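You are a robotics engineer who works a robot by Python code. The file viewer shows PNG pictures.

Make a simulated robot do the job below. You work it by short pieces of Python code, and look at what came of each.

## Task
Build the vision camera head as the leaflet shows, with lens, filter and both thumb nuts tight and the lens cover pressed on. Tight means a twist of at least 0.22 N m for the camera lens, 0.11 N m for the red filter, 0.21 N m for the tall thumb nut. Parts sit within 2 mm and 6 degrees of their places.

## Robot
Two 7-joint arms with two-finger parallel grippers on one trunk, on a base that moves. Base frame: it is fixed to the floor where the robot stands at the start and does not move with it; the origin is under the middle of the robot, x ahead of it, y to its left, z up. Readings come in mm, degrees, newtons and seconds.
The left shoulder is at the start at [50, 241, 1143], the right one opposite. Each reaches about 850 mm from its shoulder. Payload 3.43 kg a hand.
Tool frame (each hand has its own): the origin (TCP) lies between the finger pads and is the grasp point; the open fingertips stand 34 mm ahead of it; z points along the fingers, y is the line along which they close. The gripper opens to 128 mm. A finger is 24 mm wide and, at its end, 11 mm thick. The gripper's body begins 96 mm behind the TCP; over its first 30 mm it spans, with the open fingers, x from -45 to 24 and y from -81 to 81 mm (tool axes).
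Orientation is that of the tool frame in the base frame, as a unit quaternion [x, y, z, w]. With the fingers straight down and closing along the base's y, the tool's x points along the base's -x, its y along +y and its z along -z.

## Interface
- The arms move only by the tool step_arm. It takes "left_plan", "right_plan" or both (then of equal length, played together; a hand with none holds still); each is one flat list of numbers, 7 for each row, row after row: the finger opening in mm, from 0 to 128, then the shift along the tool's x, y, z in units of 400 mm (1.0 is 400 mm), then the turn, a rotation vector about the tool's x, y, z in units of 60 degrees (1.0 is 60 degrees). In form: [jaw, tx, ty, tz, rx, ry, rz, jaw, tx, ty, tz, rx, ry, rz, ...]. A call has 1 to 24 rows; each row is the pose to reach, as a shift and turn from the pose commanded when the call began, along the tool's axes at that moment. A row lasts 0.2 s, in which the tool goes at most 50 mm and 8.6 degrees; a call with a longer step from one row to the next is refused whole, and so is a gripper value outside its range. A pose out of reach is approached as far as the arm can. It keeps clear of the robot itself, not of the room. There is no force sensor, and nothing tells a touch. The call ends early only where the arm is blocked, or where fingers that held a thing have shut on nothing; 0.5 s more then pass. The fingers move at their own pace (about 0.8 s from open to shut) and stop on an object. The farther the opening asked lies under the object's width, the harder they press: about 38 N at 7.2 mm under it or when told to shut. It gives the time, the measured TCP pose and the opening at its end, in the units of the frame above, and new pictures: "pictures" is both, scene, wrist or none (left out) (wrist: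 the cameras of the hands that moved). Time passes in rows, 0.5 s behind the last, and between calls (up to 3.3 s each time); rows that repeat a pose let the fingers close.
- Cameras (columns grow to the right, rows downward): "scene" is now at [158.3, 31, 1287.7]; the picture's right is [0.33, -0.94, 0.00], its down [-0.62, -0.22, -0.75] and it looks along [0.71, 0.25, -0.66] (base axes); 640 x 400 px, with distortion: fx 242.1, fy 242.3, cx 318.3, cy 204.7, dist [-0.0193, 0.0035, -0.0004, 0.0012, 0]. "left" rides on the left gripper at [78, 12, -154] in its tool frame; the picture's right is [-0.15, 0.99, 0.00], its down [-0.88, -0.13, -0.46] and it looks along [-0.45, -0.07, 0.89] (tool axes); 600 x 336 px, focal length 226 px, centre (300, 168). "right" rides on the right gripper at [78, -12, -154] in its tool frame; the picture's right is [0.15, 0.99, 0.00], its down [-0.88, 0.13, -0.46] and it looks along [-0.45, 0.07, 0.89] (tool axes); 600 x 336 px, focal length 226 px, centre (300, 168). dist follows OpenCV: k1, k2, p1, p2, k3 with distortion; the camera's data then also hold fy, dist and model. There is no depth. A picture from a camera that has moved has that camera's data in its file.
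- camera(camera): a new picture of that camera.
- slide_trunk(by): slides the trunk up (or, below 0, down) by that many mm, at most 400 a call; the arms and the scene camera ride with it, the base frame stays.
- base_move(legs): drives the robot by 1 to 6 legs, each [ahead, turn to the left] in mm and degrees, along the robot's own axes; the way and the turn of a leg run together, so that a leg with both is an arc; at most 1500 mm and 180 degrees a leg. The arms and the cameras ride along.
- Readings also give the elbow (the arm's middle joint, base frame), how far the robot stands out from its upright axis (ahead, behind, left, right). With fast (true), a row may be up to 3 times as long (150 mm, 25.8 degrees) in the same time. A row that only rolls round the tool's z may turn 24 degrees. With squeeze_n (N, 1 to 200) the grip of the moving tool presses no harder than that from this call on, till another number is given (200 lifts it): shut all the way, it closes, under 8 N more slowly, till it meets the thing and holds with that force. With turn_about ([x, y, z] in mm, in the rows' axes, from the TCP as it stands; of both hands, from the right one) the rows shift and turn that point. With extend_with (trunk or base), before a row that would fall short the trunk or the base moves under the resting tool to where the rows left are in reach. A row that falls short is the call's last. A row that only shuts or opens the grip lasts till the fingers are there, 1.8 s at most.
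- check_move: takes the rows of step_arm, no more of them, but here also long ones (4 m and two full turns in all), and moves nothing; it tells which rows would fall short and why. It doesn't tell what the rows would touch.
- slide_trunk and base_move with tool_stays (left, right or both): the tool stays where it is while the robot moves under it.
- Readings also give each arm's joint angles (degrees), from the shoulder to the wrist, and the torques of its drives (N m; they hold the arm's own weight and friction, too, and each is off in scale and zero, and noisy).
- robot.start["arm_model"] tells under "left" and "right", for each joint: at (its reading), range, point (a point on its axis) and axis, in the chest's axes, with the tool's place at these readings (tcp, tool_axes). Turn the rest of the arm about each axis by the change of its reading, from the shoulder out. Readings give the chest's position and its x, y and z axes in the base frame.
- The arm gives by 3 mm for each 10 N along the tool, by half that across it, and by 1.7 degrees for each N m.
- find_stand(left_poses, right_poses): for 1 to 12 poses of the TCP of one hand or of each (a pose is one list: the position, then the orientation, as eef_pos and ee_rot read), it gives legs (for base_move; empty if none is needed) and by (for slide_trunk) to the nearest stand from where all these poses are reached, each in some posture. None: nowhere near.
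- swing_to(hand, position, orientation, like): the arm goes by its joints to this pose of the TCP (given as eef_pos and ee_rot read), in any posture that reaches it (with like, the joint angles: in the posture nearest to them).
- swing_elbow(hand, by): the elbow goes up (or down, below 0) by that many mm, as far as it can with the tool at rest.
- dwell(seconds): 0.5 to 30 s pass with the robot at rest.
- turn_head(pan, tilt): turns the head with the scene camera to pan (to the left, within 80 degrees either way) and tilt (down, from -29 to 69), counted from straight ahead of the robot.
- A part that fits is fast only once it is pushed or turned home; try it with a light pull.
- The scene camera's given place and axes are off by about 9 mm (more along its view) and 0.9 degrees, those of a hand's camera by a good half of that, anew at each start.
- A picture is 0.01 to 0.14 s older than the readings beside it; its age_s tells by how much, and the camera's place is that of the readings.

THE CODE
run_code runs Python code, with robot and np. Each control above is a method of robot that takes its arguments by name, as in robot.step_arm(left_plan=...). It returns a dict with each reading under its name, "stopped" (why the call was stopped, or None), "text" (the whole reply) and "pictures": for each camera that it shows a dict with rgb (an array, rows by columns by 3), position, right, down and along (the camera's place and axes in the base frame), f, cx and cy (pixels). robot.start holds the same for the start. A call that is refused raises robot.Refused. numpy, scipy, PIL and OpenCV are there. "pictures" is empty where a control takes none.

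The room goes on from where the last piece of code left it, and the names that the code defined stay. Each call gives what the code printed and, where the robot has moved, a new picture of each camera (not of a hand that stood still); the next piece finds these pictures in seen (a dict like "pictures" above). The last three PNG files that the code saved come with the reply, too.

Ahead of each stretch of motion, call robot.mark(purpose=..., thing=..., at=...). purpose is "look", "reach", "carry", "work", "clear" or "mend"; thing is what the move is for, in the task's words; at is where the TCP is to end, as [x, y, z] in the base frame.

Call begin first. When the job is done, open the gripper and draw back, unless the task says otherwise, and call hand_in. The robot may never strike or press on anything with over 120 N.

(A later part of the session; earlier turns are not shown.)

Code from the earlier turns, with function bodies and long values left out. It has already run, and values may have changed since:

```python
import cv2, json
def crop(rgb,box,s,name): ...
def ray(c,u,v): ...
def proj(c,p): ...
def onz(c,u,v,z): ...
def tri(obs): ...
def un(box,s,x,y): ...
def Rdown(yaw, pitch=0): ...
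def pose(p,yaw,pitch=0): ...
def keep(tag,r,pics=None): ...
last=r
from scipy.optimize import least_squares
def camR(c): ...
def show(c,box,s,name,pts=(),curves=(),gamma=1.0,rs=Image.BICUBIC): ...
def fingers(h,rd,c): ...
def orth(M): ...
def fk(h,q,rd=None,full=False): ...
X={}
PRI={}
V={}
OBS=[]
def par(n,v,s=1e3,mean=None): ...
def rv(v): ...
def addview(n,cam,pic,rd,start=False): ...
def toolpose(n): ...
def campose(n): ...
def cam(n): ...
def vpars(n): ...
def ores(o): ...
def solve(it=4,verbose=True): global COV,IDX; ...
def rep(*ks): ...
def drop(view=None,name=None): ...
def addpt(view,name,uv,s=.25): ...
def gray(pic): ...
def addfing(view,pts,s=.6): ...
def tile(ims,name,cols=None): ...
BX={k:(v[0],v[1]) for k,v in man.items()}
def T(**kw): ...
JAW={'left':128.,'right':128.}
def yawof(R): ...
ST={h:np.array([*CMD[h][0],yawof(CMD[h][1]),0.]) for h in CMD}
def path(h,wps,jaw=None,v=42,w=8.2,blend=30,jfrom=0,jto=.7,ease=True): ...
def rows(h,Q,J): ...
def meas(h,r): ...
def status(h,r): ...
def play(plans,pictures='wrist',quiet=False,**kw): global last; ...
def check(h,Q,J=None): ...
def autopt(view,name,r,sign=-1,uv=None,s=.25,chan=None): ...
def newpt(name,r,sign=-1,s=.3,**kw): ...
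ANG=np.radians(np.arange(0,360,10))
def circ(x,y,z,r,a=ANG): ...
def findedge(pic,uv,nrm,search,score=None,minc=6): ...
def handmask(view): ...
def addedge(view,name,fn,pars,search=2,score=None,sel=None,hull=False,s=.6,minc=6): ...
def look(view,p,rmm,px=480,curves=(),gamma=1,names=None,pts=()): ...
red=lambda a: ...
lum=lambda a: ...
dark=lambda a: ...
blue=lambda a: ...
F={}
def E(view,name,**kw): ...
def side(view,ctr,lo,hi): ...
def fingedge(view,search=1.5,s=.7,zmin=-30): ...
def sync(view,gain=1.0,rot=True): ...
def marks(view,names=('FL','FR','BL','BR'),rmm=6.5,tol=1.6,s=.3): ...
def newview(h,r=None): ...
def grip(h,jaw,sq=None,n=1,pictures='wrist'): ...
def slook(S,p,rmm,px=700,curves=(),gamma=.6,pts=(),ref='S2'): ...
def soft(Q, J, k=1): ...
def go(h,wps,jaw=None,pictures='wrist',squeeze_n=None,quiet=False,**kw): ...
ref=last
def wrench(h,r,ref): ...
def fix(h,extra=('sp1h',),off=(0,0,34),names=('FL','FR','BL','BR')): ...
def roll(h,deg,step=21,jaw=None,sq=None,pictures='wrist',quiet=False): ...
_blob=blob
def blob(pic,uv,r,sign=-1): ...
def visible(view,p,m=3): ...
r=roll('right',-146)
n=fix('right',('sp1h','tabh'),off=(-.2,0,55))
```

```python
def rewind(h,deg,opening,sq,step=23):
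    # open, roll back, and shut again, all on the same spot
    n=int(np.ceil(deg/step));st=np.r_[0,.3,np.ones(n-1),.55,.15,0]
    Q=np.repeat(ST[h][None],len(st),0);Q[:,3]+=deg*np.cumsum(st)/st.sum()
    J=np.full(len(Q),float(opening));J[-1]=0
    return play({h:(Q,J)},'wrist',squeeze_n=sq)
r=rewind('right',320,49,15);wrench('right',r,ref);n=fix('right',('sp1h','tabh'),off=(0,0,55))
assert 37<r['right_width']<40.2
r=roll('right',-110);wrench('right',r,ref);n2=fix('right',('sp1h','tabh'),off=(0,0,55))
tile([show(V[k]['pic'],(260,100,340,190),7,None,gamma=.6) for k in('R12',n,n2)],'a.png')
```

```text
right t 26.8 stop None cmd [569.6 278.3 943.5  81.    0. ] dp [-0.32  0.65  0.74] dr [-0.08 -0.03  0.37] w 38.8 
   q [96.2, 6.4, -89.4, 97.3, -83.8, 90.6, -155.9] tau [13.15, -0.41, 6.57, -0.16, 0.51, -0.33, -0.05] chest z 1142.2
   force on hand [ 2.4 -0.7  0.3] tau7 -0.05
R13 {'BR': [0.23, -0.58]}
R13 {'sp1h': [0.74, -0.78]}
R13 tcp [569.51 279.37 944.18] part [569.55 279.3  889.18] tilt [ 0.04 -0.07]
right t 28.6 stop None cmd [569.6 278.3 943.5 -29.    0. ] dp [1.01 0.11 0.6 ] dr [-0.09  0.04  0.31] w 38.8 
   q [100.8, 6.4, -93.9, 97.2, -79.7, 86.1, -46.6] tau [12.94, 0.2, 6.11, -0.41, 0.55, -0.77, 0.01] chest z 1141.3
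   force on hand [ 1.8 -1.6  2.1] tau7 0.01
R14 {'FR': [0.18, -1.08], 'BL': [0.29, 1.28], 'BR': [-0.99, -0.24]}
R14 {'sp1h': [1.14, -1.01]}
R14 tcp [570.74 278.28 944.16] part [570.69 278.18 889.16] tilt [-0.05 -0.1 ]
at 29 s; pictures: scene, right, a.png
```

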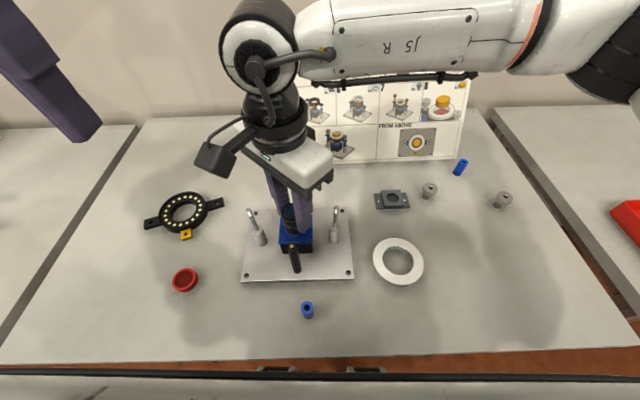

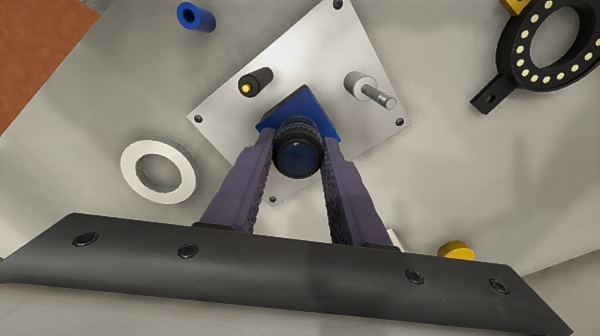

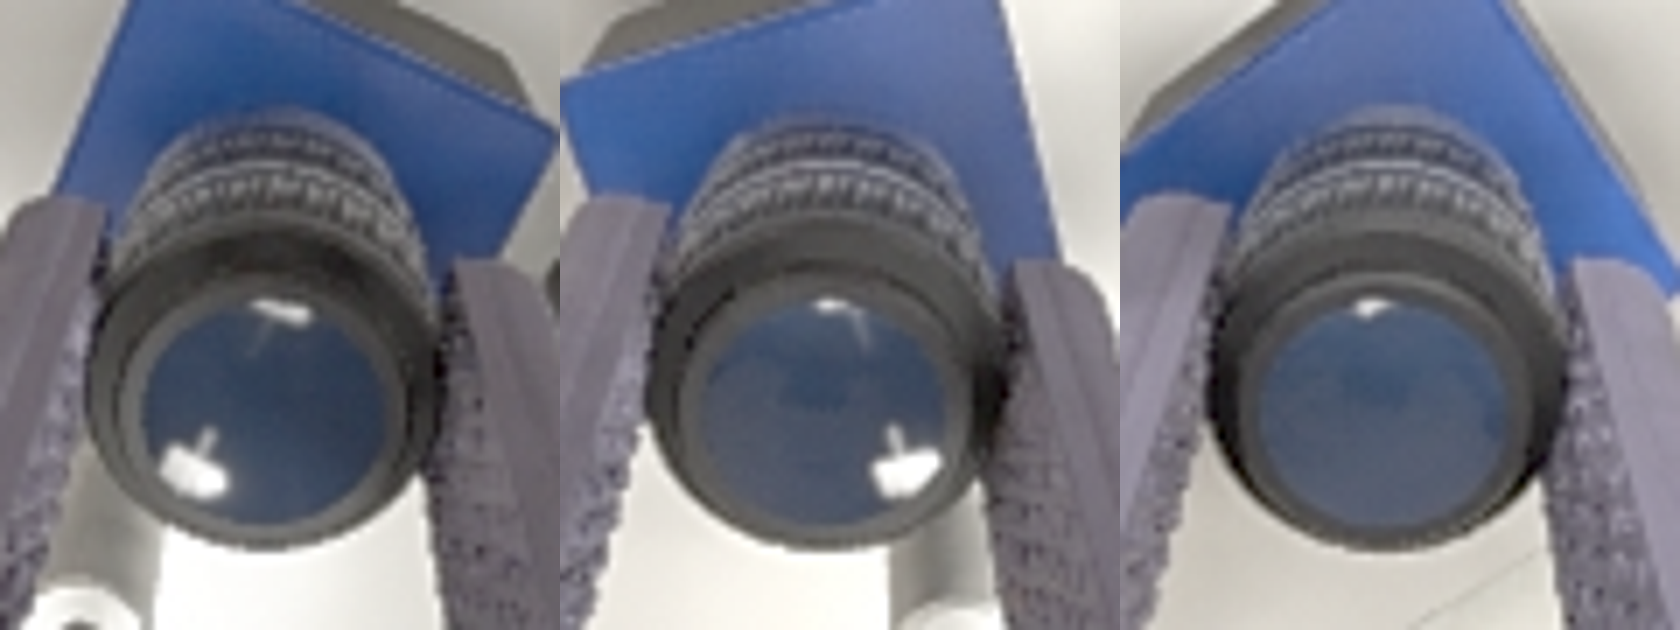

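```python
ns=[n2]
for k in range(2):
    r=roll('right',-105);wrench('right',r,ref);ns.append(fix('right',('sp1h','tabh'),off=(0,0,55)))
    if r['right_joint torques'][6]>.2: break
tile([show(V[k]['pic'],(260,100,340,190),7,None,gamma=.6) for k in ns],'a.png')
```

```text
right t 30.1 stop None cmd [ 569.6  278.3  943.5 -134.     0. ] dp [-0.69 -0.64 -0.12] dr [-0.05  0.   -0.  ] w 38.8 
   q [107.3, 5.6, -100.8, 97.4, -73.8, 79.2, 57.2] tau [14.62, 1.39, 7.01, -1.77, 0.04, -0.64, 0.0] chest z 1142.0
   force on hand [-0.7 -1.8 -1.6] tau7 0.0
R15 {'FL': [0.34, -1.39], 'BR': [-0.28, 1.81]}
R15 {}
R15 tcp [569.   277.68 943.58] part [568.99 277.64 888.58] tilt [-0.01 -0.04]
right t 31.6 stop None cmd [ 569.6  278.3  943.5 -239.     0. ] dp [-0.89  0.98 -0.03] dr [ 0.14 -0.01 -0.05] w 38.8 
   q [116.9, 2.8, -110.7, 97.6, -64.2, 69.4, 158.7] tau [13.43, 2.04, 5.66, -1.57, 0.7, 0.13, -0.02] chest z 1143.8
   force on hand [-0.3  1.1 -0.4] tau7 -0.02
R16 {'FR': [0.41, 2.6]}
R16 {'sp1h': [-1.31, 2.07]}
R16 tcp [569.33 278.63 943.33] part [569.35 278.75 888.33] tilt [0.03 0.13]
at 32 s; pictures: scene, right, a.png
```

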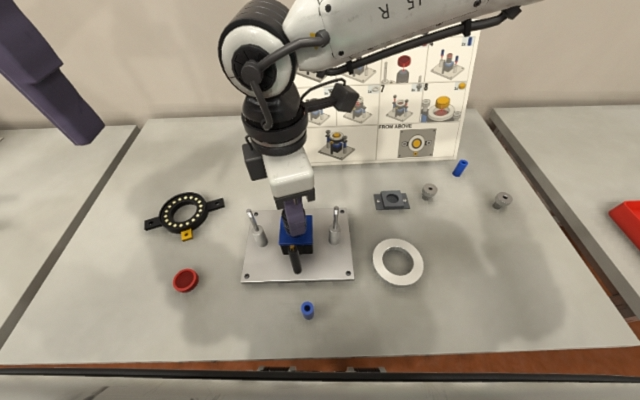

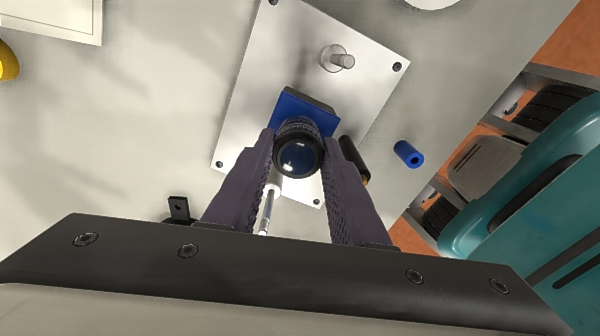

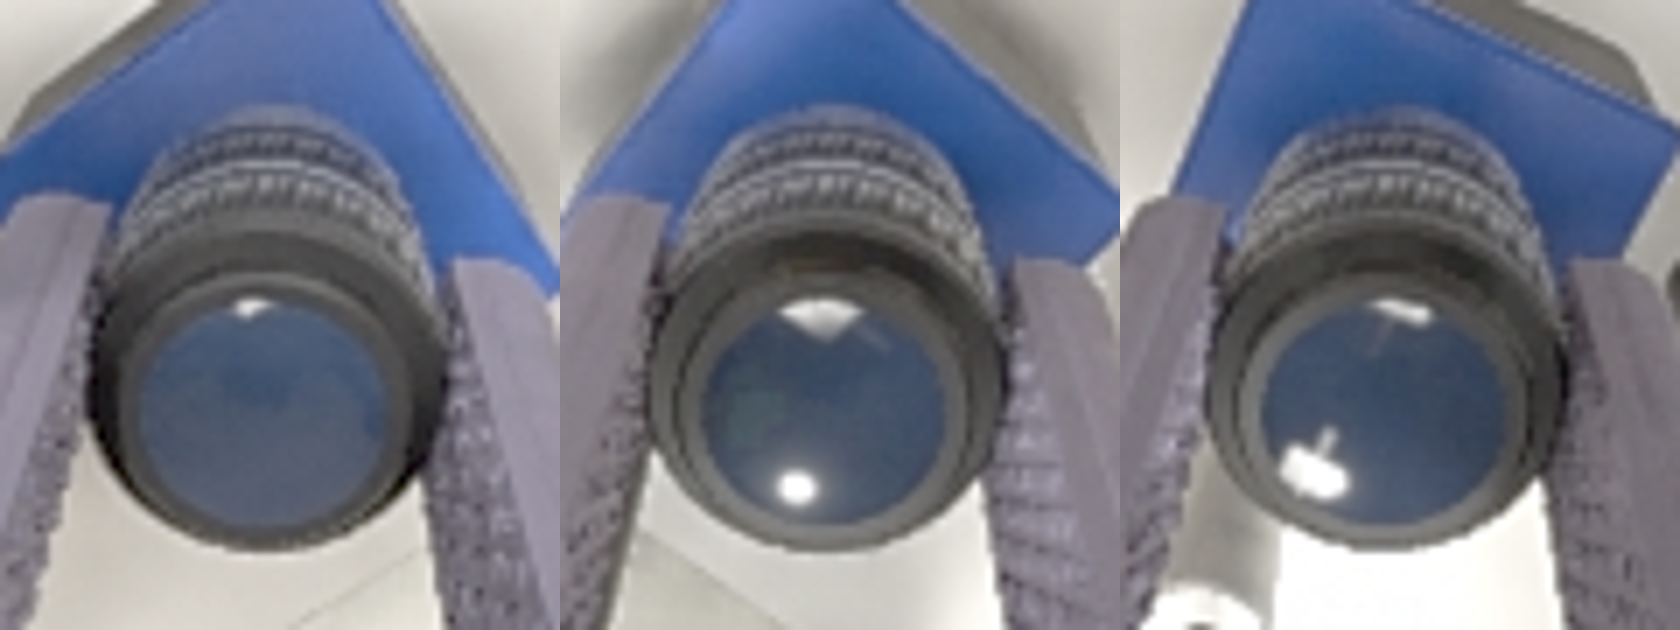

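```python
ST['right'][2]-=.7
r=rewind('right',320,49,15);wrench('right',r,ref);ns=[fix('right',('sp1h','tabh'),off=(0,0,55))]
assert 37<r['right_width']<40.2
for d in(110,105,105):
    r=roll('right',-d);wrench('right',r,ref);ns.append(fix('right',('sp1h','tabh'),off=(0,0,55)))
    if r['right_joint torques'][6]>.15: break
tile([show(V[k]['pic'],(260,100,340,190),6,None,gamma=.6) for k in ns],'a.png')
```

```text
right t 36.7 stop None cmd [569.6 278.3 942.8  81.    0. ] dp [-0.16  1.15 -0.11] dr [-0.23  0.18  0.39] w 39.0 
   q [96.4, 6.4, -89.9, 97.1, -83.4, 90.2, -156.1] tau [13.22, 0.54, 6.13, 0.12, 0.66, 0.08, -0.03] chest z 1143.4
   force on hand [ 2.2  1.2 -0.1] tau7 -0.03
R17 {'BR': [0.24, 0.32]}
R17 {'sp1h': [-0.38, -0.27]}
R17 tcp [569.43 279.41 942.9 ] part [569.26 279.18 887.91] tilt [-0.18 -0.24]
right t 38.5 stop None cmd [569.6 278.3 942.8 -29.    0. ] dp [ 0.75  0.22 -0.05] dr [ 0.24 -0.01  0.18] w 39.0 
   q [100.4, 6.7, -93.9, 97.7, -80.2, 85.8, -46.3] tau [13.14, 0.03, 6.29, 0.19, 1.15, -0.05, 0.01] chest z 1142.4
   force on hand [ 3.4  1.1 -0.4] tau7 0.01
R18 {'FR': [0.47, -1.99], 'BL': [0.26, 1.42], 'BR': [-0.97, -0.67]}
R18 {'sp1h': 'x'}
R18 tcp [570.51 278.44 942.96] part [570.52 278.64 887.96] tilt [0.01 0.21]
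right t 40.2 stop None cmd [ 569.6  278.3  942.8 -134.     0. ] dp [-0.8   0.56  0.29] dr [-0.11 -0.05 -0.33] w 39.0 
   q [106.6, 5.5, -100.2, 97.4, -74.5, 79.9, 57.8] tau [13.92, 0.66, 6.74, -1.34, 0.65, -0.34, 0.02] chest z 1142.4
   force on hand [ 1.  -0.6 -1.1] tau7 0.02
R19 {'FL': [-0.96, -1.11], 'BR': [-0.59, -0.0]}
R19 {}
R19 tcp [569.04 278.37 943.09] part [569.09 278.25 888.09] tilt [ 0.06 -0.12]
right t 41.9 stop None cmd [ 569.6  278.3  942.8 -239.     0. ] dp [-1.18  0.51 -0.42] dr [ 0.    0.19 -0.09] w 39.0 
   q [115.7, 3.2, -109.6, 97.4, -65.2, 70.5, 159.0] tau [13.64, 1.73, 6.22, -1.65, 0.74, 0.09, 0.02] chest z 1142.4
   force on hand [ 0.2  0.7 -1.4] tau7 0.02
R20 {'FR': [0.53, 0.19]}
R20 {'sp1h': [0.55, 0.11]}
R20 tcp [568.71 278.97 942.25] part [568.54 278.98 887.25] tilt [-0.18  0.01]
at 42 s; pictures: scene, a.png
```

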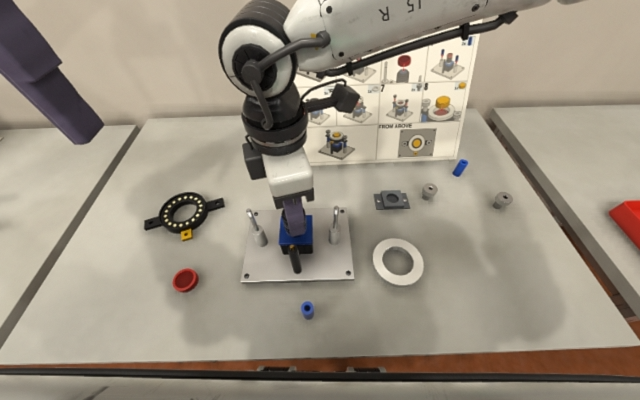

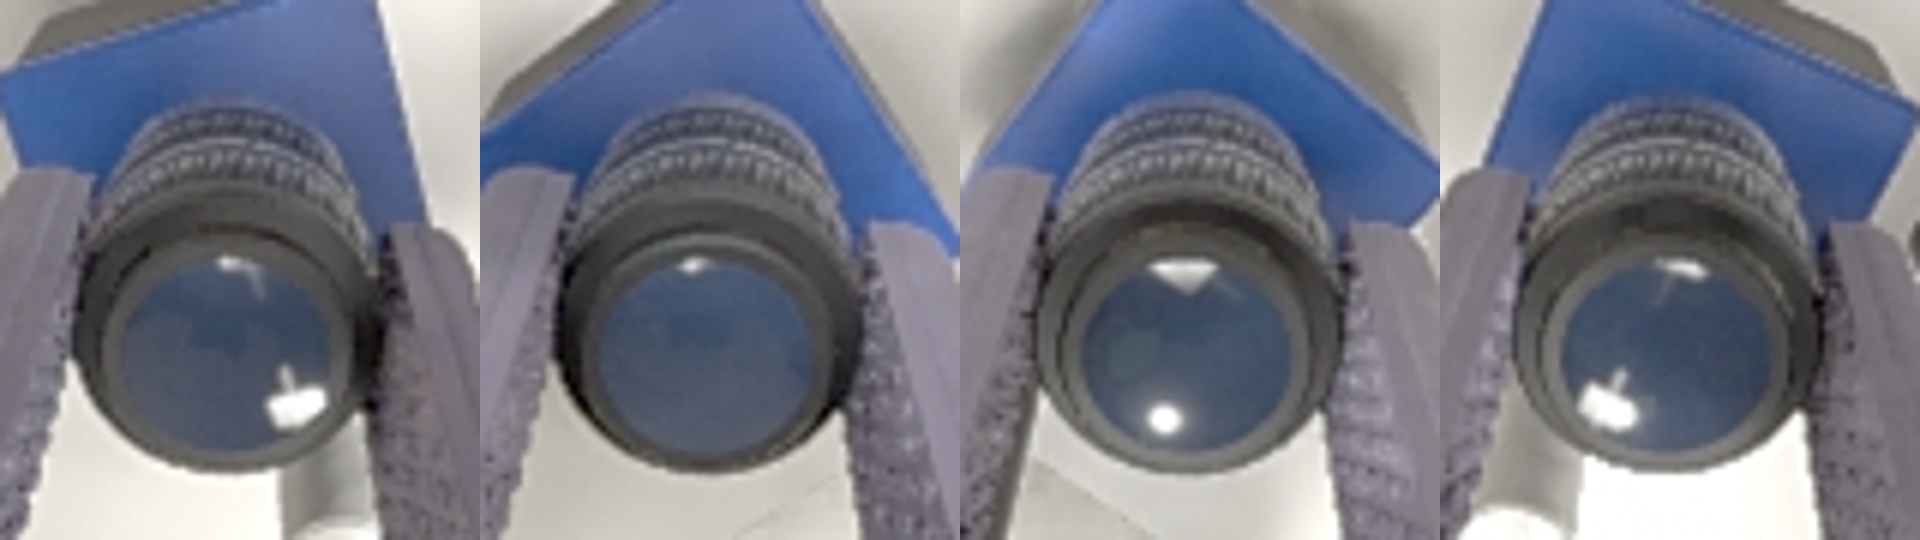

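```python
import time
par('plate',[569.6,278.6,830.5,16.5,102,77]);par('cube',[881,29]);par('screw_r',[4.3]);par('pin',[512,261.5,927,3])
def rect(x,y,z,yaw,hw,hd,n=10):
    t=np.linspace(-.88,.88,n);o=np.ones(n)
    L=np.vstack([np.c_[hd*o,hw*t],np.c_[-hd*t,hw*o],np.c_[-hd*o,-hw*t],np.c_[hd*t,-hw*o]])
    return np.c_[L,np.zeros(len(L))]@rv([0,0,yaw]).T+[x,y,z]
F['plate']=(lambda:rect(*X['plate']),['plate'])
F['cube']=(lambda:rect(*X['plate'][:2],X['cube'][0],X['plate'][3],X['cube'][1],X['cube'][1]),['plate','cube'])
def rectedge(view,name,score=None,search=1.5,minc=8,s=.7,sel=None):
    fn,pars=F[name];P3=fn();c=cam(view);n=len(P3)//4
    N=np.repeat(np.array([[1,0,0],[0,1,0],[-1,0,0],[0,-1,0.]]),n,0)@rv([0,0,X['plate'][3]]).T
    uv=proj(c,P3);tg=proj(c,P3+np.cross([0,0,1],N))-uv;nr=np.stack([tg[:,1],-tg[:,0]],1);nr/=np.linalg.norm(nr,axis=1)[:,None]
    nr*=np.sign(((proj(c,P3+N)-uv)*nr).sum(1))[:,None]
    e,ok=findedge(V[view]['pic'],uv,nr,search,score,minc)
    ok&=((P3-c['position'])*N).sum(1)>0
    m=handmask(view);ii=np.clip(e.round().astype(int),0,[m.shape[1]-1,m.shape[0]-1]);ok&=m[ii[:,1],ii[:,0]]==0
    if sel is not None: ok&=sel(P3,uv,nr)
    idx=np.where(ok)[0];drop(view,name)
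    if len(idx)>2: OBS.append(dict(view=view,name=name,fn=lambda:fn()[idx],pars=pars,uv=e[ok],n=nr[ok],s=s,hub=.3))
_hm=handmask
def handmask(view):
    m=_hm(view);c=cam(view)
    for cy in V[view].get('hide',[]):
        cv2.fillConvexPoly(m,cv2.convexHull(proj(c,np.vstack([circ(cy[0],cy[1],z,cy[4]) for z in cy[2:4]])).round().astype(np.int32)),1)
    return m
for k in('FL','FR','BL','BR'): F[k]=((lambda k=k:circ(*X[k],X['screw_r'][0],ANG[::3])),[k,'screw_r'])
def screws(v,search=1.3):
    for k in('FL','FR','BL','BR'):
        drop(v,k)
        if visible(v,X[k],2) and E(v,k,score=dark,search=search,minc=25,s=.5)<9: drop(v,k)
bl=lambda a:-a[...,0]
def platefit(v,search=1.3,cube=True):
    screws(v,search);rectedge(v,'plate',search=search,minc=12)
    if cube: rectedge(v,'cube',bl,search=search,minc=30)
RV=['R%d'%i for i in range(2,21)]
for v in RV+['R1','L1','R0','L0']: PRI['v_'+v][1][:]=[.6,.6,.6,.15,.15,.15]
for v in RV[6:]: V[v]['hide']=[(569.6,278.6,885,toolpose(v)[0][2]-8,22)]
t0=time.time()
for sr in(2.2,1.2):
    for v in RV:
        platefit(v,sr,cube=v not in('R3','R4','R5','R6'))
        if v not in RV[6:9]: E(v,'white',score=lum,minc=10,search=sr)
    for v in('R1','L1','L0','S1','S2'): rectedge(v,'cube',bl,search=sr,minc=30)
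    solve(2)
print(time.time()-t0)
rep('he_right','he_left','mount','plate','cube','screw_r','FL','FR','BL','BR')
for v in RV: print(v,X['v_'+v],toolpose(v)[0])
tile([show(V[v]['pic'],(100,0,450,240),3,None,pts=[q for o in OBS if o['view']==v for q in o['uv']]) for v in('R14','R15','R16','R17')],'a.png',2)
```

```text
L0 0.20; R0 0.19; S0 0.15; L1 0.14; R1 0.27; S1 0.26; S2 0.26; R2 0.37; R3 0.71; R4 0.65; R5 0.31; R6 0.63; R7 0.35; R8 0.45; R9 0.33; R10 0.49; R11 0.57; R12 0.49; R13 0.50; R14 0.77; R15 0.94; R16 0.68; R17 0.45; R18 0.56; R19 0.90; R20 0.50; 
L0 0.20; R0 0.19; S0 0.16; L1 0.14; R1 0.27; S1 0.26; S2 0.26; R2 0.35; R3 0.30; R4 0.34; R5 0.26; R6 0.24; R7 0.22; R8 0.36; R9 0.28; R10 0.22; R11 0.23; R12 0.30; R13 0.27; R14 0.26; R15 0.24; R16 0.33; R17 0.24; R18 0.22; R19 0.23; R20 0.27; 
3.024371385574341
he_right [-6.58  3.23  7.99  0.28 -0.11 -0.59] +- [0.3  0.2  0.83 0.05 0.06 0.06]
he_left [-2.71 -0.85  1.91  0.35 -0.17  0.21] +- [0.44 0.43 0.87 0.1  0.12 0.1 ]
mount [569.39 278.63 891.5   19.33] +- [0.19 0.22 0.88 0.07]
plate [569.37 278.57 830.49  16.29 104.24  79.24] +- [0.17 0.19 0.91 0.08 0.15 0.12]
cube [880.22  30.22] +- [0.9 0.1]
screw_r [4.75] +- [0.02]
FL [476.76 349.54 831.49] +- [0.26 0.26 0.9 ]
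FR [529.62 168.91 832.08] +- [0.2  0.19 0.87]
BL [609.2  387.96 832.34] +- [0.27 0.3  0.95]
BR [661.96 207.77 832.27] +- [0.19 0.2  0.88]
R2 [-0.15  0.02  0.28 -0.07 -0.07 -0.31] [718.74 106.19 964.94]
R3 [-0.18  0.37  0.34  0.11  0.1  -0.24] [725.53 107.24 883.79]
R4 [ 0.08  0.23  0.38  0.17  0.06 -0.22] [725.58 107.17 884.23]
R5 [ 0.05 -0.24 -0.18  0.06 -0.   -0.17] [723.8  105.98 884.35]
R6 [ 0.47  0.24 -0.22  0.11 -0.04 -0.21] [724.2  105.74 884.83]
R7 [-0.42 -0.18 -0.1  -0.14 -0.06 -0.17] [ 689.34  200.12 1006.49]
R8 [-0.58  0.38  0.3   0.02  0.06 -0.27] [568.3  277.75 958.7 ]
R9 [-0.13 -0.15  0.04 -0.03  0.06 -0.27] [569.25 278.71 946.53]
R10 [-0.21 -0.08 -0.09 -0.03  0.05 -0.28] [569.21 278.76 946.41]
R11 [-0.37  0.08 -0.38  0.06  0.01  0.18] [569.68 278.35 945.76]
R12 [-0.05 -0.2  -0.49  0.09 -0.05  0.53] [569.43 278.22 945.25]
R13 [ 0.25  0.36 -0.02  0.09 -0.07 -0.24] [569.53 279.31 944.23]
R14 [-0.08 -0.03 -0.2  -0.    0.02  0.43] [570.54 278.39 943.9 ]
R15 [0.35 0.13 0.24 0.07 0.08 0.55] [569.25 277.79 943.62]
R16 [ 0.39 -0.64 -0.06  0.02 -0.07  0.58] [569.1  278.64 943.41]
R17 [ 0.1  -0.11  0.6   0.01 -0.05 -0.28] [569.55 279.34 943.29]
R18 [ 0.1  -0.07  0.13 -0.13  0.05  0.79] [570.44 278.45 942.88]
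R19 [ 0.42 -0.71 -0.24 -0.09 -0.    0.22] [569.22 278.15 942.85]
R20 [ 0.55  0.19  0.1   0.01 -0.11 -0.12] [568.97 279.   942.49]
at 42 s; pictures: none, as the robot has not moved
```

```python
for v in RV+['R1','L1','R0','L0']: PRI['v_'+v][1][:]=[.45,.45,.45,.1,.1,.4]
_addview=addview
def addview(n,c,pic,rd,start=False):
    _addview(n,c,pic,rd,start)
    if c!='scene': PRI['v_'+n][1][:]=[.45,.45,.45,.1,.1,.4]
for v in RV: platefit(v,1.2,cube=v not in('R3','R4','R5','R6'))
solve(3);rep('he_right','he_left','mount','plate')
def fitcirc(v,c0,free,sel=None,score=None,search=1.5,minc=8,it=3):
    c0=np.array(c0,float);c=cam(v);A=np.radians(np.arange(0,360,5))
    for _ in range(it):
        P3=circ(*c0,A);uv=proj(c,P3);tg=np.roll(uv,-1,0)-np.roll(uv,1,0);nr=np.stack([tg[:,1],-tg[:,0]],1);nr/=np.linalg.norm(nr,axis=1)[:,None]
        nr*=np.sign(((uv-uv.mean(0))*nr).sum(1))[:,None]
        e,ok=findedge(V[v]['pic'],uv,nr,search,score,minc)
        if sel is not None: ok&=sel(P3,uv,nr)
        def f(x):
            cc=c0.copy();cc[free]=x;return ((proj(c,circ(*cc,A))-e)*nr).sum(1)[ok]
        s=least_squares(f,c0[free],loss='soft_l1',f_scale=.25);c0[free]=s.x
    return c0,int(ok.sum()),round(float(np.median(np.abs(s.fun))),2)
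for v in RV[7:]:
    print(v,fitcirc(v,[*X['plate'][:2],936,17.3],[2],side(v,X['plate'],.85,1),dark,2.5,30))
show(V['R14']['pic'],(100,0,600,240),3,'a.png',pts=[q for o in OBS if o['view']=='R14' for q in o['uv']])
```

```text
L0 0.20; R0 0.19; S0 0.16; L1 0.14; R1 0.27; S1 0.26; S2 0.26; R2 0.32; R3 0.30; R4 0.24; R5 0.37; R6 0.33; R7 0.21; R8 0.27; R9 0.25; R10 0.27; R11 0.22; R12 0.15; R13 0.20; R14 0.26; R15 0.19; R16 0.16; R17 0.25; R18 0.22; R19 0.22; R20 0.16; 
he_right [-6.81  3.26  8.12  0.28 -0.06 -0.58] +- [0.27 0.2  0.81 0.04 0.05 0.08]
he_left [-2.78 -1.17  2.09  0.31 -0.17  0.13] +- [0.37 0.43 0.85 0.08 0.09 0.12]
mount [569.47 278.64 891.35  19.33] +- [0.17 0.2  0.85 0.07]
plate [569.37 278.6  830.61  16.33 104.19  79.21] +- [0.13 0.14 0.87 0.07 0.14 0.11]
R9 (array([569.37, 278.6 , 938.48,  17.3 ]), 10, 0.06)
R10 (array([569.37, 278.6 , 938.39,  17.3 ]), 11, 0.12)
R11 (array([569.37, 278.6 , 938.06,  17.3 ]), 11, 0.0)
R12 (array([569.37, 278.6 , 937.16,  17.3 ]), 13, 0.12)
R13 (array([569.37, 278.6 , 937.64,  17.3 ]), 12, 0.12)
R14 (array([569.37, 278.6 , 937.93,  17.3 ]), 13, 0.12)
R15 (array([569.37, 278.6 , 937.25,  17.3 ]), 13, 0.12)
R16 (array([569.37, 278.6 , 936.39,  17.3 ]), 13, 0.12)
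R17 (array([569.37, 278.6 , 936.83,  17.3 ]), 13, 0.23)
R18 (array([569.37, 278.6 , 936.91,  17.3 ]), 13, 0.12)
R19 (array([569.37, 278.6 , 936.43,  17.3 ]), 13, 0.13)
R20 (array([569.37, 278.6 , 935.6 ,  17.3 ]), 12, 0.1)
at 42 s; pictures: a.png
```

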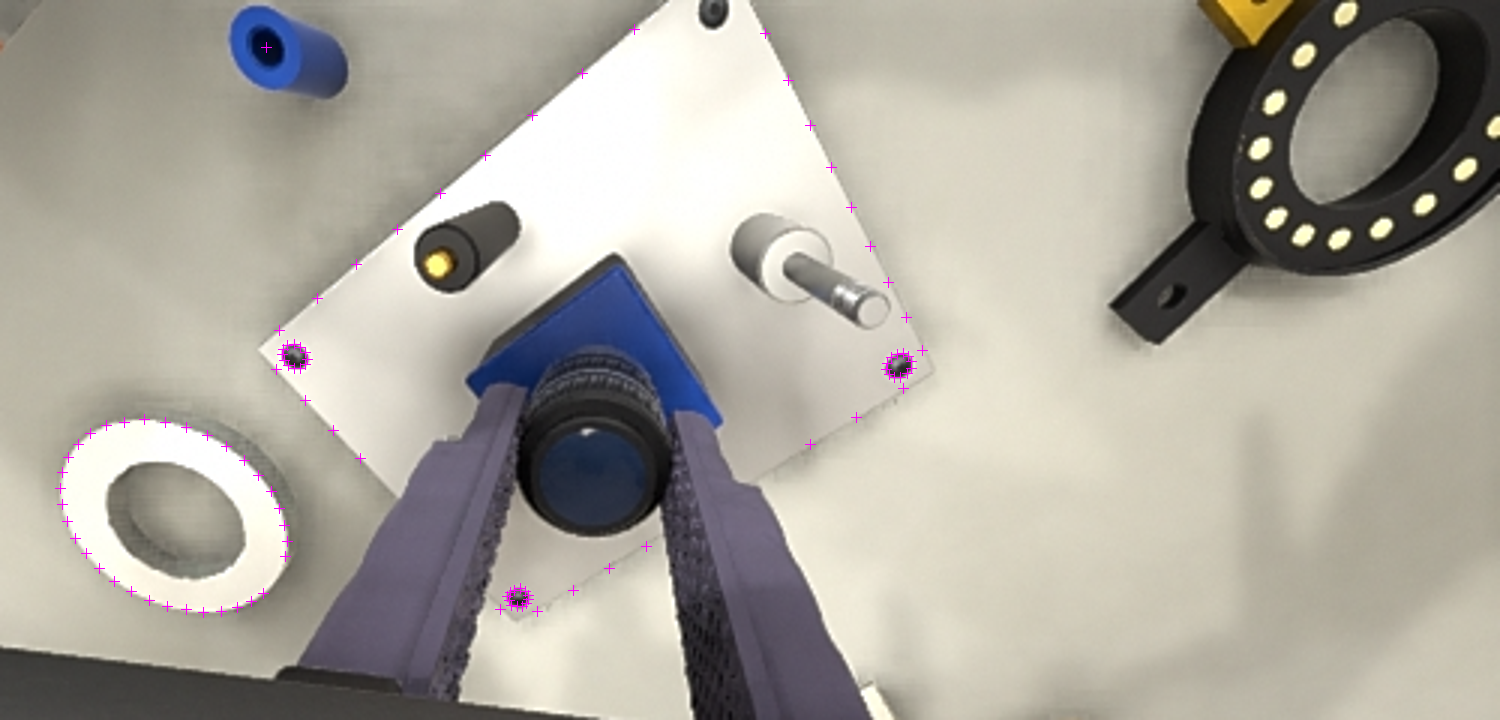

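```python
def fix(h,off=(0,0,34),hide=(),cube=False,extra=None,sr=2.5):
    n=newview(h);V[n]['hide']=list(hide)
    for s_ in(sr,1.2):
        platefit(n,s_,cube)
        if extra: extra(n,s_)
        solve1(n)
    p,R=toolpose(n);print(n,'tcp',p,'part',p+R@np.array(off,float),'tilt',np.degrees(R[:2,2]),'yaw %.2f'%yawof(R),[(o['name'],len(o['uv'])) for o in OBS if o['view']==n]);return n
def solve1(n):
    k='v_'+n;ob=[o for o in OBS if o['view']==n]
    def f(x):
        X[k][:]=x;return np.concatenate([(x-PRI[k][0])/PRI[k][1]]+[(lambda r,c:np.sign(r)*np.sqrt(np.where(np.abs(r)<c,r*r,2*c*np.abs(r)-c*c)))(ores(o),o.get('hub',2*o['s'])/o['s']) for o in ob])
    X[k][:]=least_squares(f,X[k].copy()+1e-3,diff_step=None,x_scale=PRI[k][1]).x
hl=[(569.4,278.6,885,936,22)]
ST['right'][2]-=.7
r=rewind('right',320,49,15);wrench('right',r,ref);ns=[fix('right',hide=hl)]
assert 37<r['right_width']<40.2
for d in(110,105,105):
    r=roll('right',-d);wrench('right',r,ref);ns.append(fix('right',hide=hl))
    if r['right_joint torques'][6]>.15: break
for v in ns: print(v,fitcirc(v,[*X['plate'][:2],935.5,17.3],[2],side(v,X['plate'],.85,1),dark,2.5,30))
tile([show(V[k]['pic'],(260,100,340,190),6,None,gamma=.6) for k in ns],'a.png')
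```

```text
right t 47.2 stop None cmd [569.6 278.3 942.1  81.    0. ] dp [-0.52  0.6   0.4 ] dr [0.07 0.13 0.34] w 39.7 
   q [95.9, 6.5, -89.2, 97.3, -84.0, 90.6, -155.9] tau [13.45, 0.7, 6.23, 0.4, 0.62, 0.0, 0.03] chest z 1141.9
   force on hand [ 2.3  1.2 -0.5] tau7 0.03
R21 tcp [569.7  279.33 942.93] part [569.67 279.41 908.93] tilt [-0.05  0.13] yaw 81.13 [('BL', 12), ('BR', 12), ('plate', 27)]
right t 49.0 stop None cmd [569.6 278.3 942.1 -29.    0. ] dp [ 0.85 -0.33  1.45] dr [-0.03 -0.14  0.49] w 39.2 
   q [99.8, 6.5, -93.5, 97.4, -80.8, 86.5, -46.6] tau [13.26, 0.18, 6.34, -0.4, 0.61, -0.66, 0.01] chest z 1143.4
   force on hand [ 1.9 -1.2  1. ] tau7 0.01
R22 tcp [570.48 278.1  942.88] part [570.54 278.1  908.88] tilt [ 0.11 -0.01] yaw -27.72 [('FR', 12), ('BL', 12), ('BR', 12), ('plate', 29)]
right t 50.5 stop None cmd [ 569.6  278.3  942.1 -134.     0. ] dp [-0.09  0.2   0.38] dr [-0.08 -0.05  0.15] w 39.2 
   q [106.0, 5.6, -100.0, 97.4, -74.9, 80.2, 57.5] tau [13.74, 0.63, 6.65, -1.7, 0.08, -1.01, 0.01] chest z 1143.7
   force on hand [-0.3 -3.2  1.1] tau7 0.01
R23 tcp [568.96 277.85 942.57] part [568.93 277.77 908.57] tilt [-0.04 -0.12] yaw -133.11 [('FL', 12), ('BR', 12), ('plate', 29)]
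right t 52.2 stop None cmd [ 569.6  278.3  942.1 -239.     0. ] dp [-0.95  0.72  0.43] dr [0.12 0.16 0.02] w 39.2 
   q [115.1, 3.5, -109.0, 97.5, -66.0, 71.0, 159.2] tau [14.17, 3.66, 4.96, -1.84, 0.2, 0.68, 0.06] chest z 1142.2
   force on hand [-2.5  3.1 -1.7] tau7 0.06
R24 tcp [569.04 279.21 942.36] part [568.98 279.29 908.36] tilt [-0.1   0.13] yaw 121.10 [('FL', 12), ('FR', 12), ('plate', 26)]
R21 (array([569.37, 278.6 , 935.79,  17.3 ]), 13, 0.01)
R22 (array([569.37, 278.6 , 936.59,  17.3 ]), 13, 0.13)
R23 (array([569.37, 278.6 , 935.75,  17.3 ]), 13, 0.12)
R24 (array([569.37, 278.6 , 934.76,  17.3 ]), 13, 0.14)
at 52 s; pictures: scene, a.png
```

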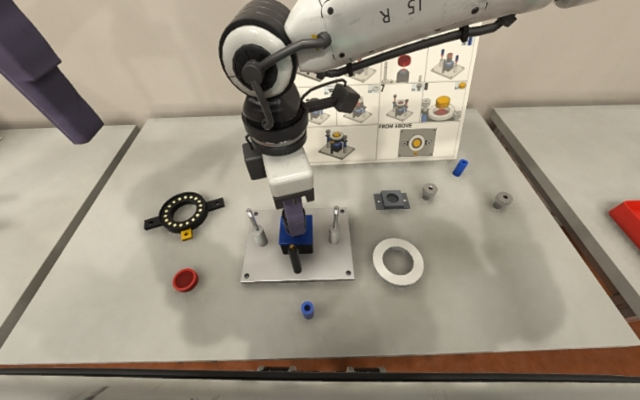

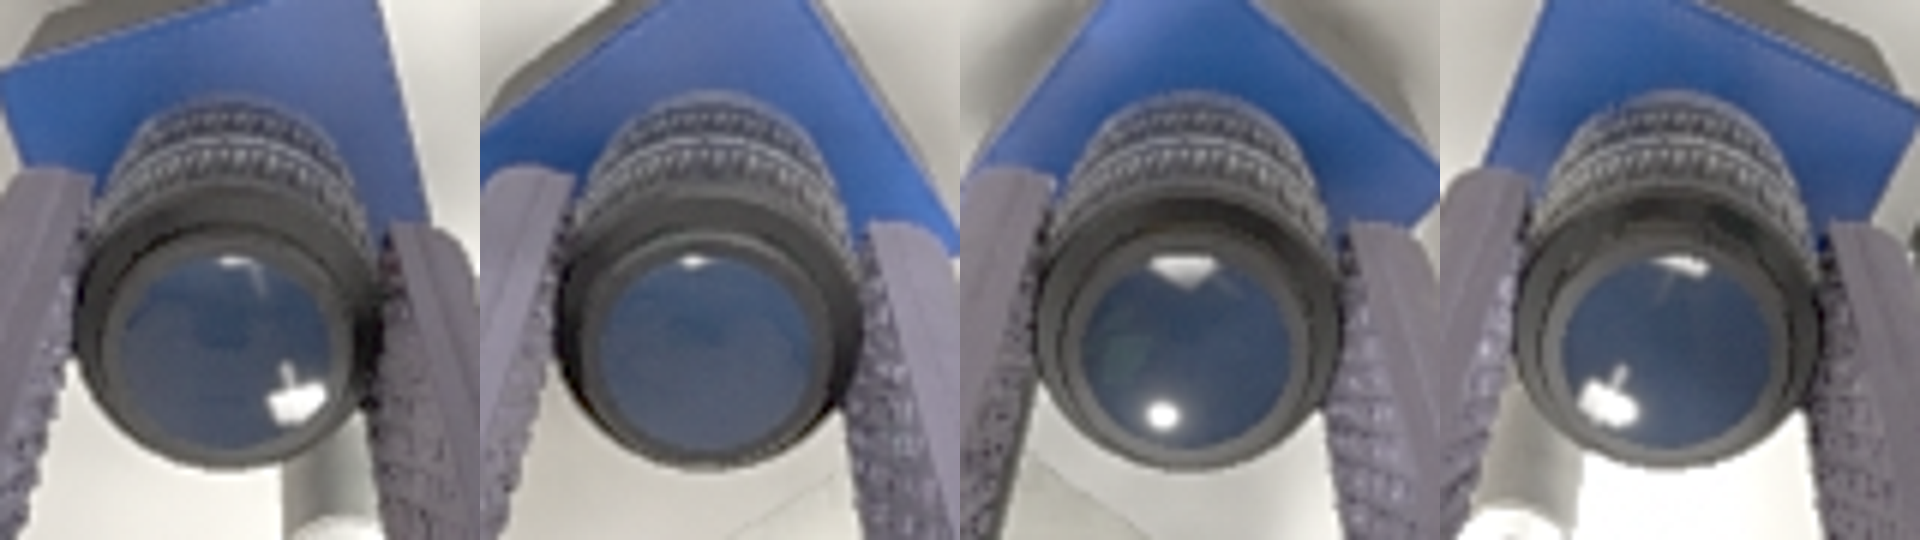

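```python
ST['right'][2]-=.7;ST['right'][1]-=.2
r=rewind('right',320,49,15);wrench('right',r,ref);ns=[fix('right',hide=hl)]
assert 37<r['right_width']<40.6
for d in(80,80,80,80):
    r=roll('right',-d);wrench('right',r,ref);ns.append(fix('right',hide=hl))
    if r['right_joint torques'][6]>.15: break
for v in ns: print(v,fitcirc(v,[*X['plate'][:2],935,17.3],[2],side(v,X['plate'],.85,1),dark,2.5,30))
tile([show(V[k]['pic'],(265,100,335,190),5,None,gamma=.6) for k in ns],'a.png')
```

```text
right t 57.8 stop None cmd [569.6 278.1 941.4  81.    0. ] dp [-0.04  0.66  0.78] dr [0.04 0.25 0.37] w 39.1 
   q [96.9, 6.6, -90.1, 97.2, -82.9, 89.7, -156.2] tau [13.25, 0.31, 6.17, -1.06, -0.02, 0.14, -0.03] chest z 1139.5
   force on hand [ 0.  -0.1  0.8] tau7 -0.03
R25 tcp [569.69 278.84 942.22] part [569.55 278.87 908.22] tilt [-0.23  0.05] yaw 81.14 [('BL', 12), ('BR', 12), ('plate', 25)]
right t 59.2 stop None cmd [569.6 278.1 941.4   1.    0. ] dp [0.54 0.68 1.13] dr [-0.02  0.03  0.03] w 39.1 
   q [99.2, 6.5, -92.5, 97.3, -81.1, 87.5, -76.0] tau [13.58, -0.1, 6.67, -0.19, 0.45, -0.65, -0.01] chest z 1139.7
   force on hand [ 2.  -1.4  0.2] tau7 -0.01
R26 tcp [570.04 278.72 942.12] part [570.02 278.71 908.12] tilt [-0.03 -0.02] yaw 1.37 [('FL', 12), ('FR', 12), ('BL', 12), ('plate', 26)]
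right t 60.6 stop None cmd [569.6 278.1 941.4 -79.    0. ] dp [-0.39  1.54 -0.06] dr [ 0.02 -0.02  0.47] w 39.2 
   q [102.5, 6.1, -96.5, 97.3, -78.2, 83.4, 3.0] tau [13.28, 2.02, 5.74, -0.47, 0.4, 0.37, 0.15] chest z 1144.1
   force on hand [0.3 2.2 0. ] tau7 0.15
R27 tcp [569.45 279.73 941.58] part [569.48 279.76 907.58] tilt [0.05 0.04] yaw -77.79 [('FL', 12), ('BL', 12), ('plate', 25)]
right t 61.9 stop None cmd [ 569.6  278.1  941.4 -159.     0. ] dp [ 0.08  0.3  -0.  ] dr [-0.06 -0.04  0.87] w 39.2 
   q [107.9, 5.3, -102.0, 97.4, -73.3, 78.1, 81.2] tau [13.08, 1.95, 5.1, -1.66, 0.04, -0.06, 0.37] chest z 1142.7
   force on hand [-1.7  0.1  2.5] tau7 0.37
R28 tcp [569.62 278.22 941.48] part [569.65 278.17 907.48] tilt [ 0.05 -0.08] yaw -157.48 [('FL', 12), ('BL', 12), ('BR', 12), ('plate', 27)]
R25 (array([569.37, 278.6 , 935.17,  17.3 ]), 13, 0.13)
R26 (array([569.37, 278.6 , 935.82,  17.3 ]), 13, 0.14)
R27 (array([569.37, 278.6 , 935.13,  17.3 ]), 13, 0.13)
R28 (array([569.37, 278.6 , 935.21,  17.3 ]), 9, 0.13)
at 62 s; pictures: scene, right, a.png
```

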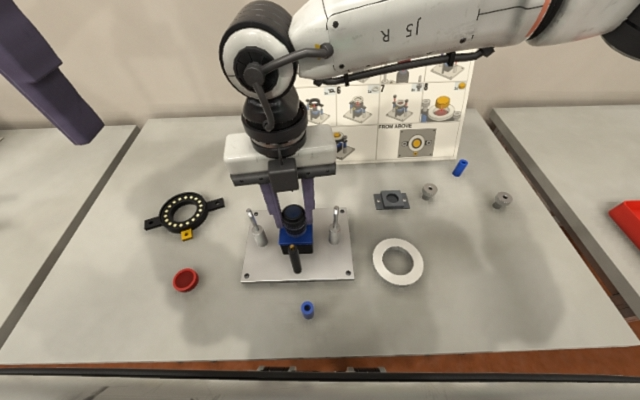

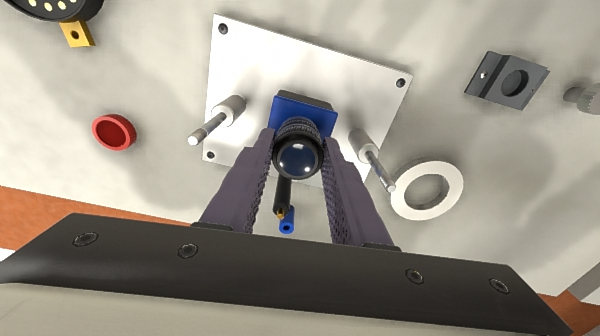

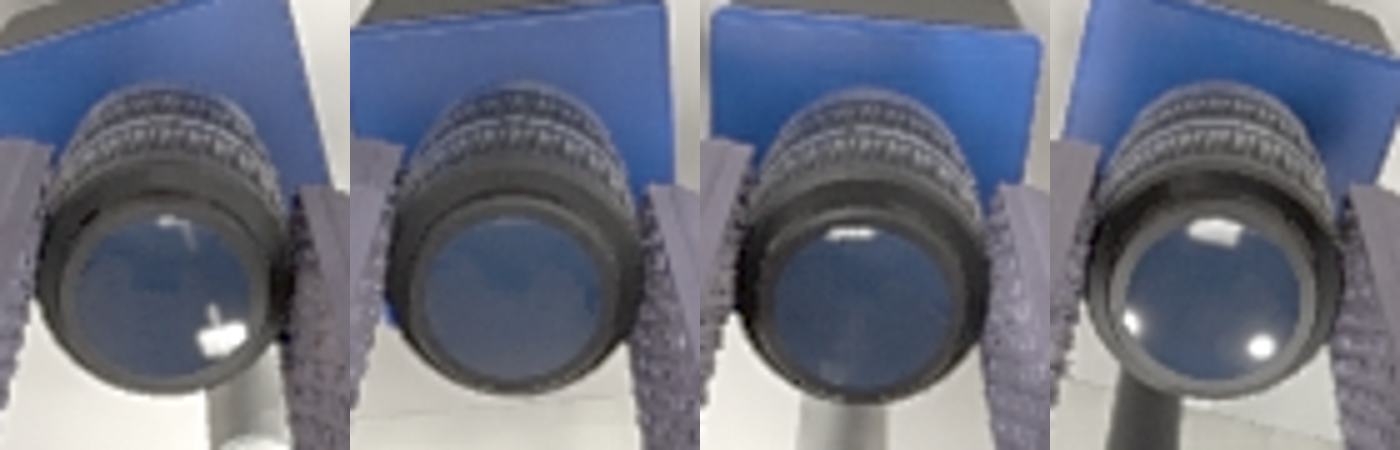

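```python
solve(2,False);rep('he_right','he_left','plate','mount')
def addscene(n,pic,rd,ref='S2'):
    addview(n,'scene',pic,rd);X['v_'+n][:]=X['v_'+ref];PRI['v_'+n]=(X['v_'+ref].copy(),np.array([1,1,1,.1,.1,.1]))
par('red',[440,457,833,20.5]);par('red2',[821,16.5],[5,5])
F['red']=(lambda:np.vstack([circ(*X['red']),circ(*X['red'][:2],X['red2'][0],X['red'][3])]),['red','red2'])
green_neg=lambda a:-a[...,1]
for sr in(3,1.5,1.2):
    for v in('R28','R7','R1','L1','S2','S1','R0','R15','R19','R23'): E(v,'red',hull=True,score=green_neg,search=sr,minc=15)
    solve(1,False)
rep('red','red2')
vs=('R28','R7','R15','S2','L1','R27','R0','R2')
tile([look(v,X['red'][:3]-[0,0,5],30,450,curves=np.split(F['red'][0](),2),gamma=.7) for v in vs]+[look(v,X['red'][:3]-[0,0,5],30,450,gamma=.7) for v in vs[:4]],'a.png',4)
# leaflet plane
print('TL',tri([(cam('S2'),850/3-.5,77/3-.5),(cam('S0'),*un((280,70),8,80,64))]),'BL',tri([(cam('S2'),883/3-.5,498/3-.5),(cam('S0'),*un((280,70),8,90,824)),(cam('R8'),142.5,157),(cam('R1'),*un(*BX['R1'],928,686))]))
```

```text
he_right [-6.91  3.16  8.24  0.29 -0.05 -0.65] +- [0.24 0.19 0.79 0.04 0.05 0.07]
he_left [-2.85 -1.19  2.17  0.31 -0.16  0.12] +- [0.36 0.43 0.84 0.08 0.09 0.12]
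plate [569.34 278.6  830.52  16.33 104.21  79.19] +- [0.11 0.11 0.83 0.07 0.12 0.1 ]
mount [569.46 278.66 891.2   19.34] +- [0.15 0.18 0.83 0.07]
red [440.85 459.09 832.07  20.64] +- [0.29 0.34 0.89 0.12]
red2 [819.12  16.5 ] +- [0.9 5. ]
TL (array([ 924.37,  404.21, 1082.63]), array([0.24, 0.24])) BL (array([776.42, 356.48, 822.21]), array([1.15, 0.69, 0.37, 1.3 ]))
at 62 s; pictures: a.png
```

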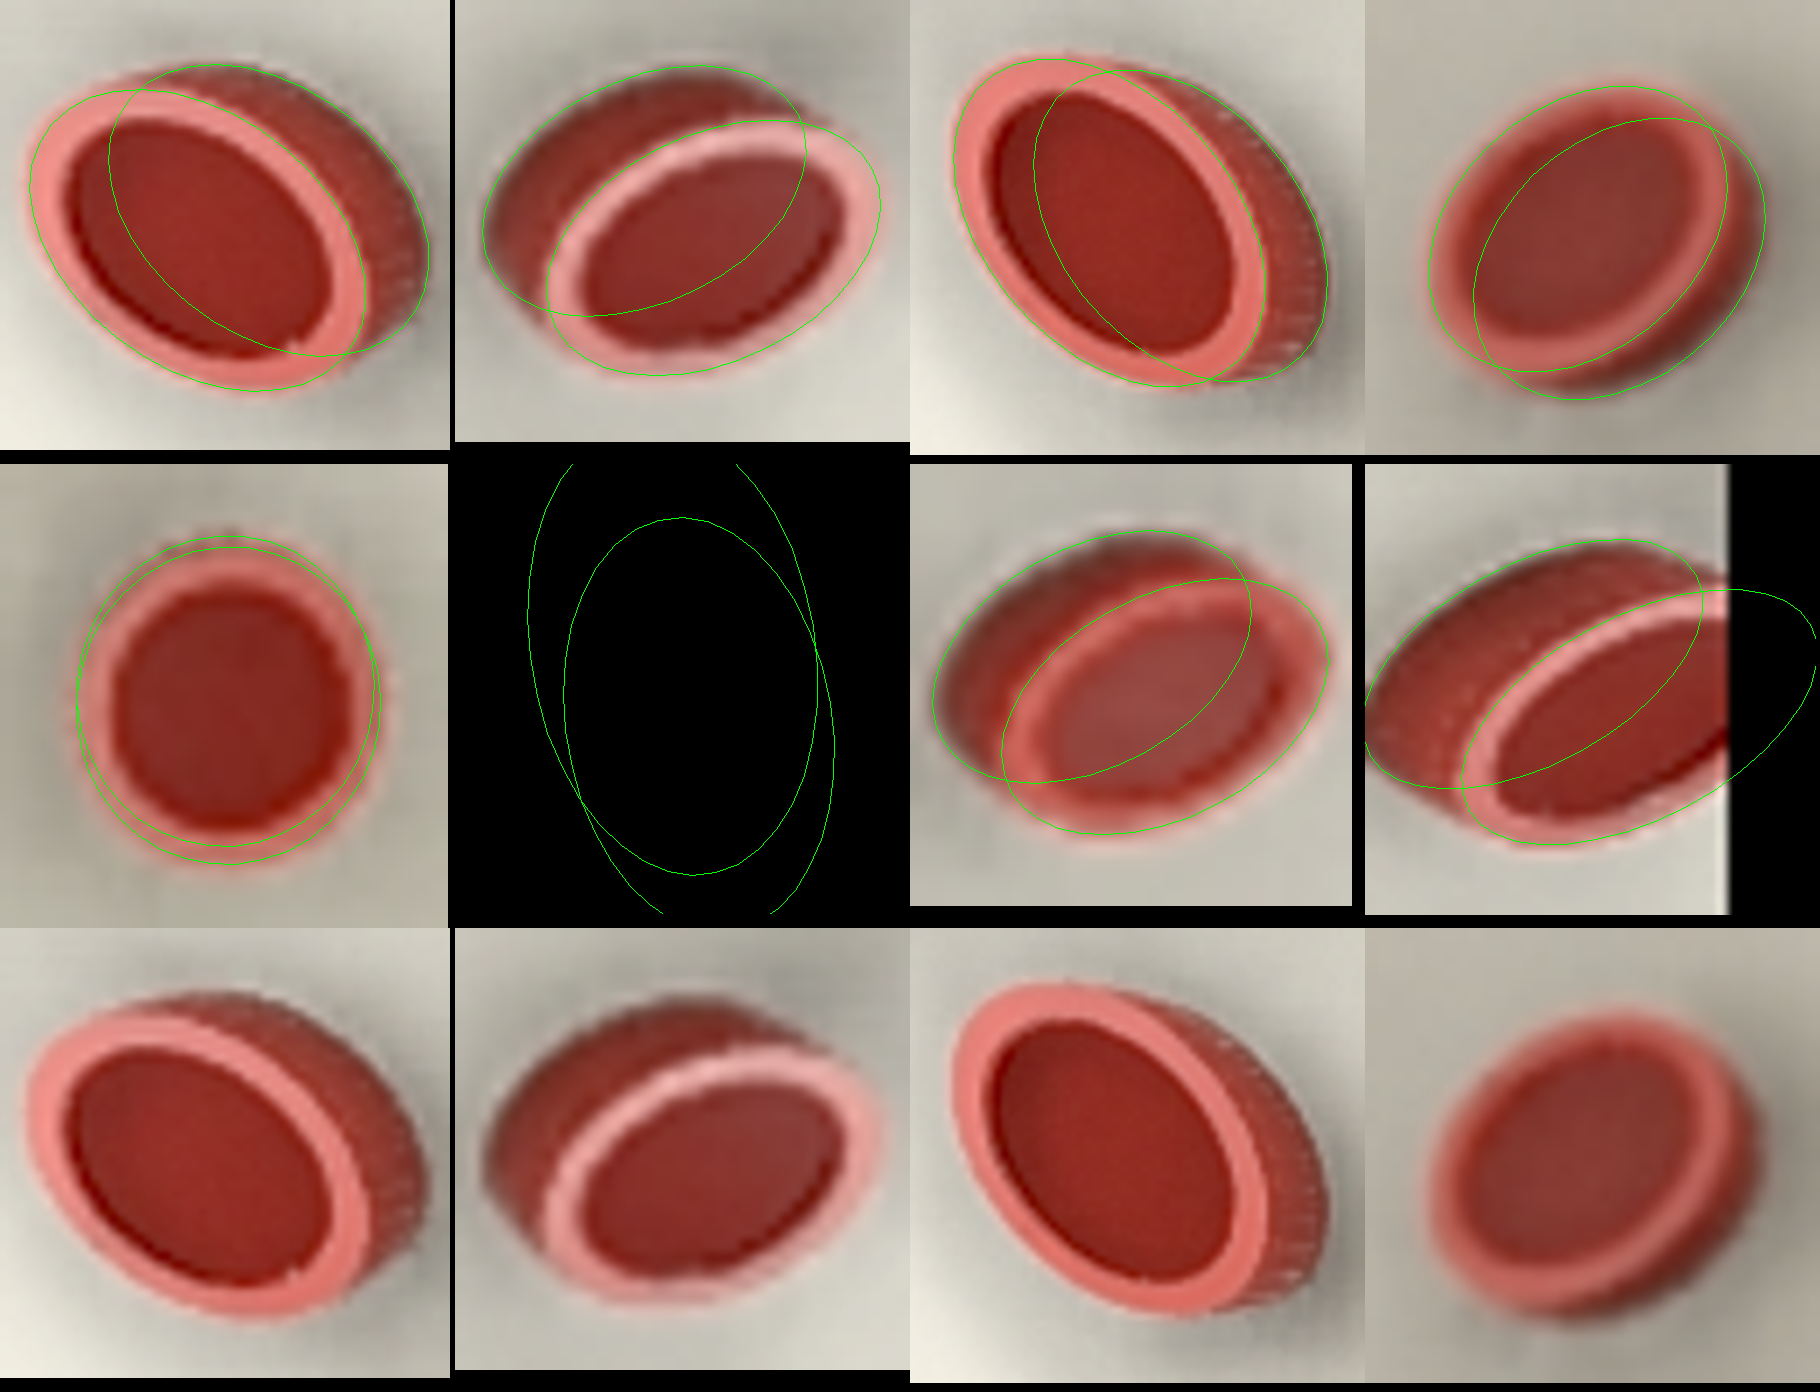

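```python
def release(h,opening,wps,**kw):
    Q,J=path(h,wps,opening,**kw);Q=np.vstack([ST[h],Q]);J=np.r_[opening,J]
    return play({h:(Q,J)},'wrist')
robot.mark(purpose='clear',thing='camera lens',at=[569.6,278.1,1005])
r=release('right',52,[(569.6,278.1,1005,-150)])
n=fix('right',hide=hl,cube=True)
par('lenstop',[934,17.3,13.6,929,19.7])
for nm,(i,j) in dict(ltop=(0,1),lglass=(0,2),lgrip=(3,4)).items(): F[nm]=((lambda i=i,j=j:circ(*X['plate'][:2],X['lenstop'][i],X['lenstop'][j])),['plate','lenstop'])
QL,JL=soft(*path('left',[(440.9,459.1,905,215)],58,w=19))
QR,JR=soft(*path('right',[(835,-40,1015,0),(851.7,-44.5,935,10)],40,w=19,blend=60))
print(len(QL),len(QR));print(check('left',QL,JL));print(check('right',QR,JR))
```

```text
right t 63.8 stop None cmd [ 569.6  278.1 1005.  -150.     0. ] dp [-0.59 -0.33  0.96] dr [ 0.19 -0.1   0.16] w 52.2 
   q [112.5, 6.4, -95.6, 95.3, -68.1, 85.1, 71.3] tau [13.68, 1.75, 5.72, -2.36, 0.08, 0.13, 0.02] chest z 1142.7
R29 tcp [ 568.91  277.64 1006.08] part [568.96 277.74 972.08] tilt [0.08 0.17] yaw -150.14 [('FL', 12), ('BL', 12), ('BR', 12), ('plate', 31), ('cube', 15)]
14 15
every row is in reach
every row is in reach
at 64 s; pictures: scene, right
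```

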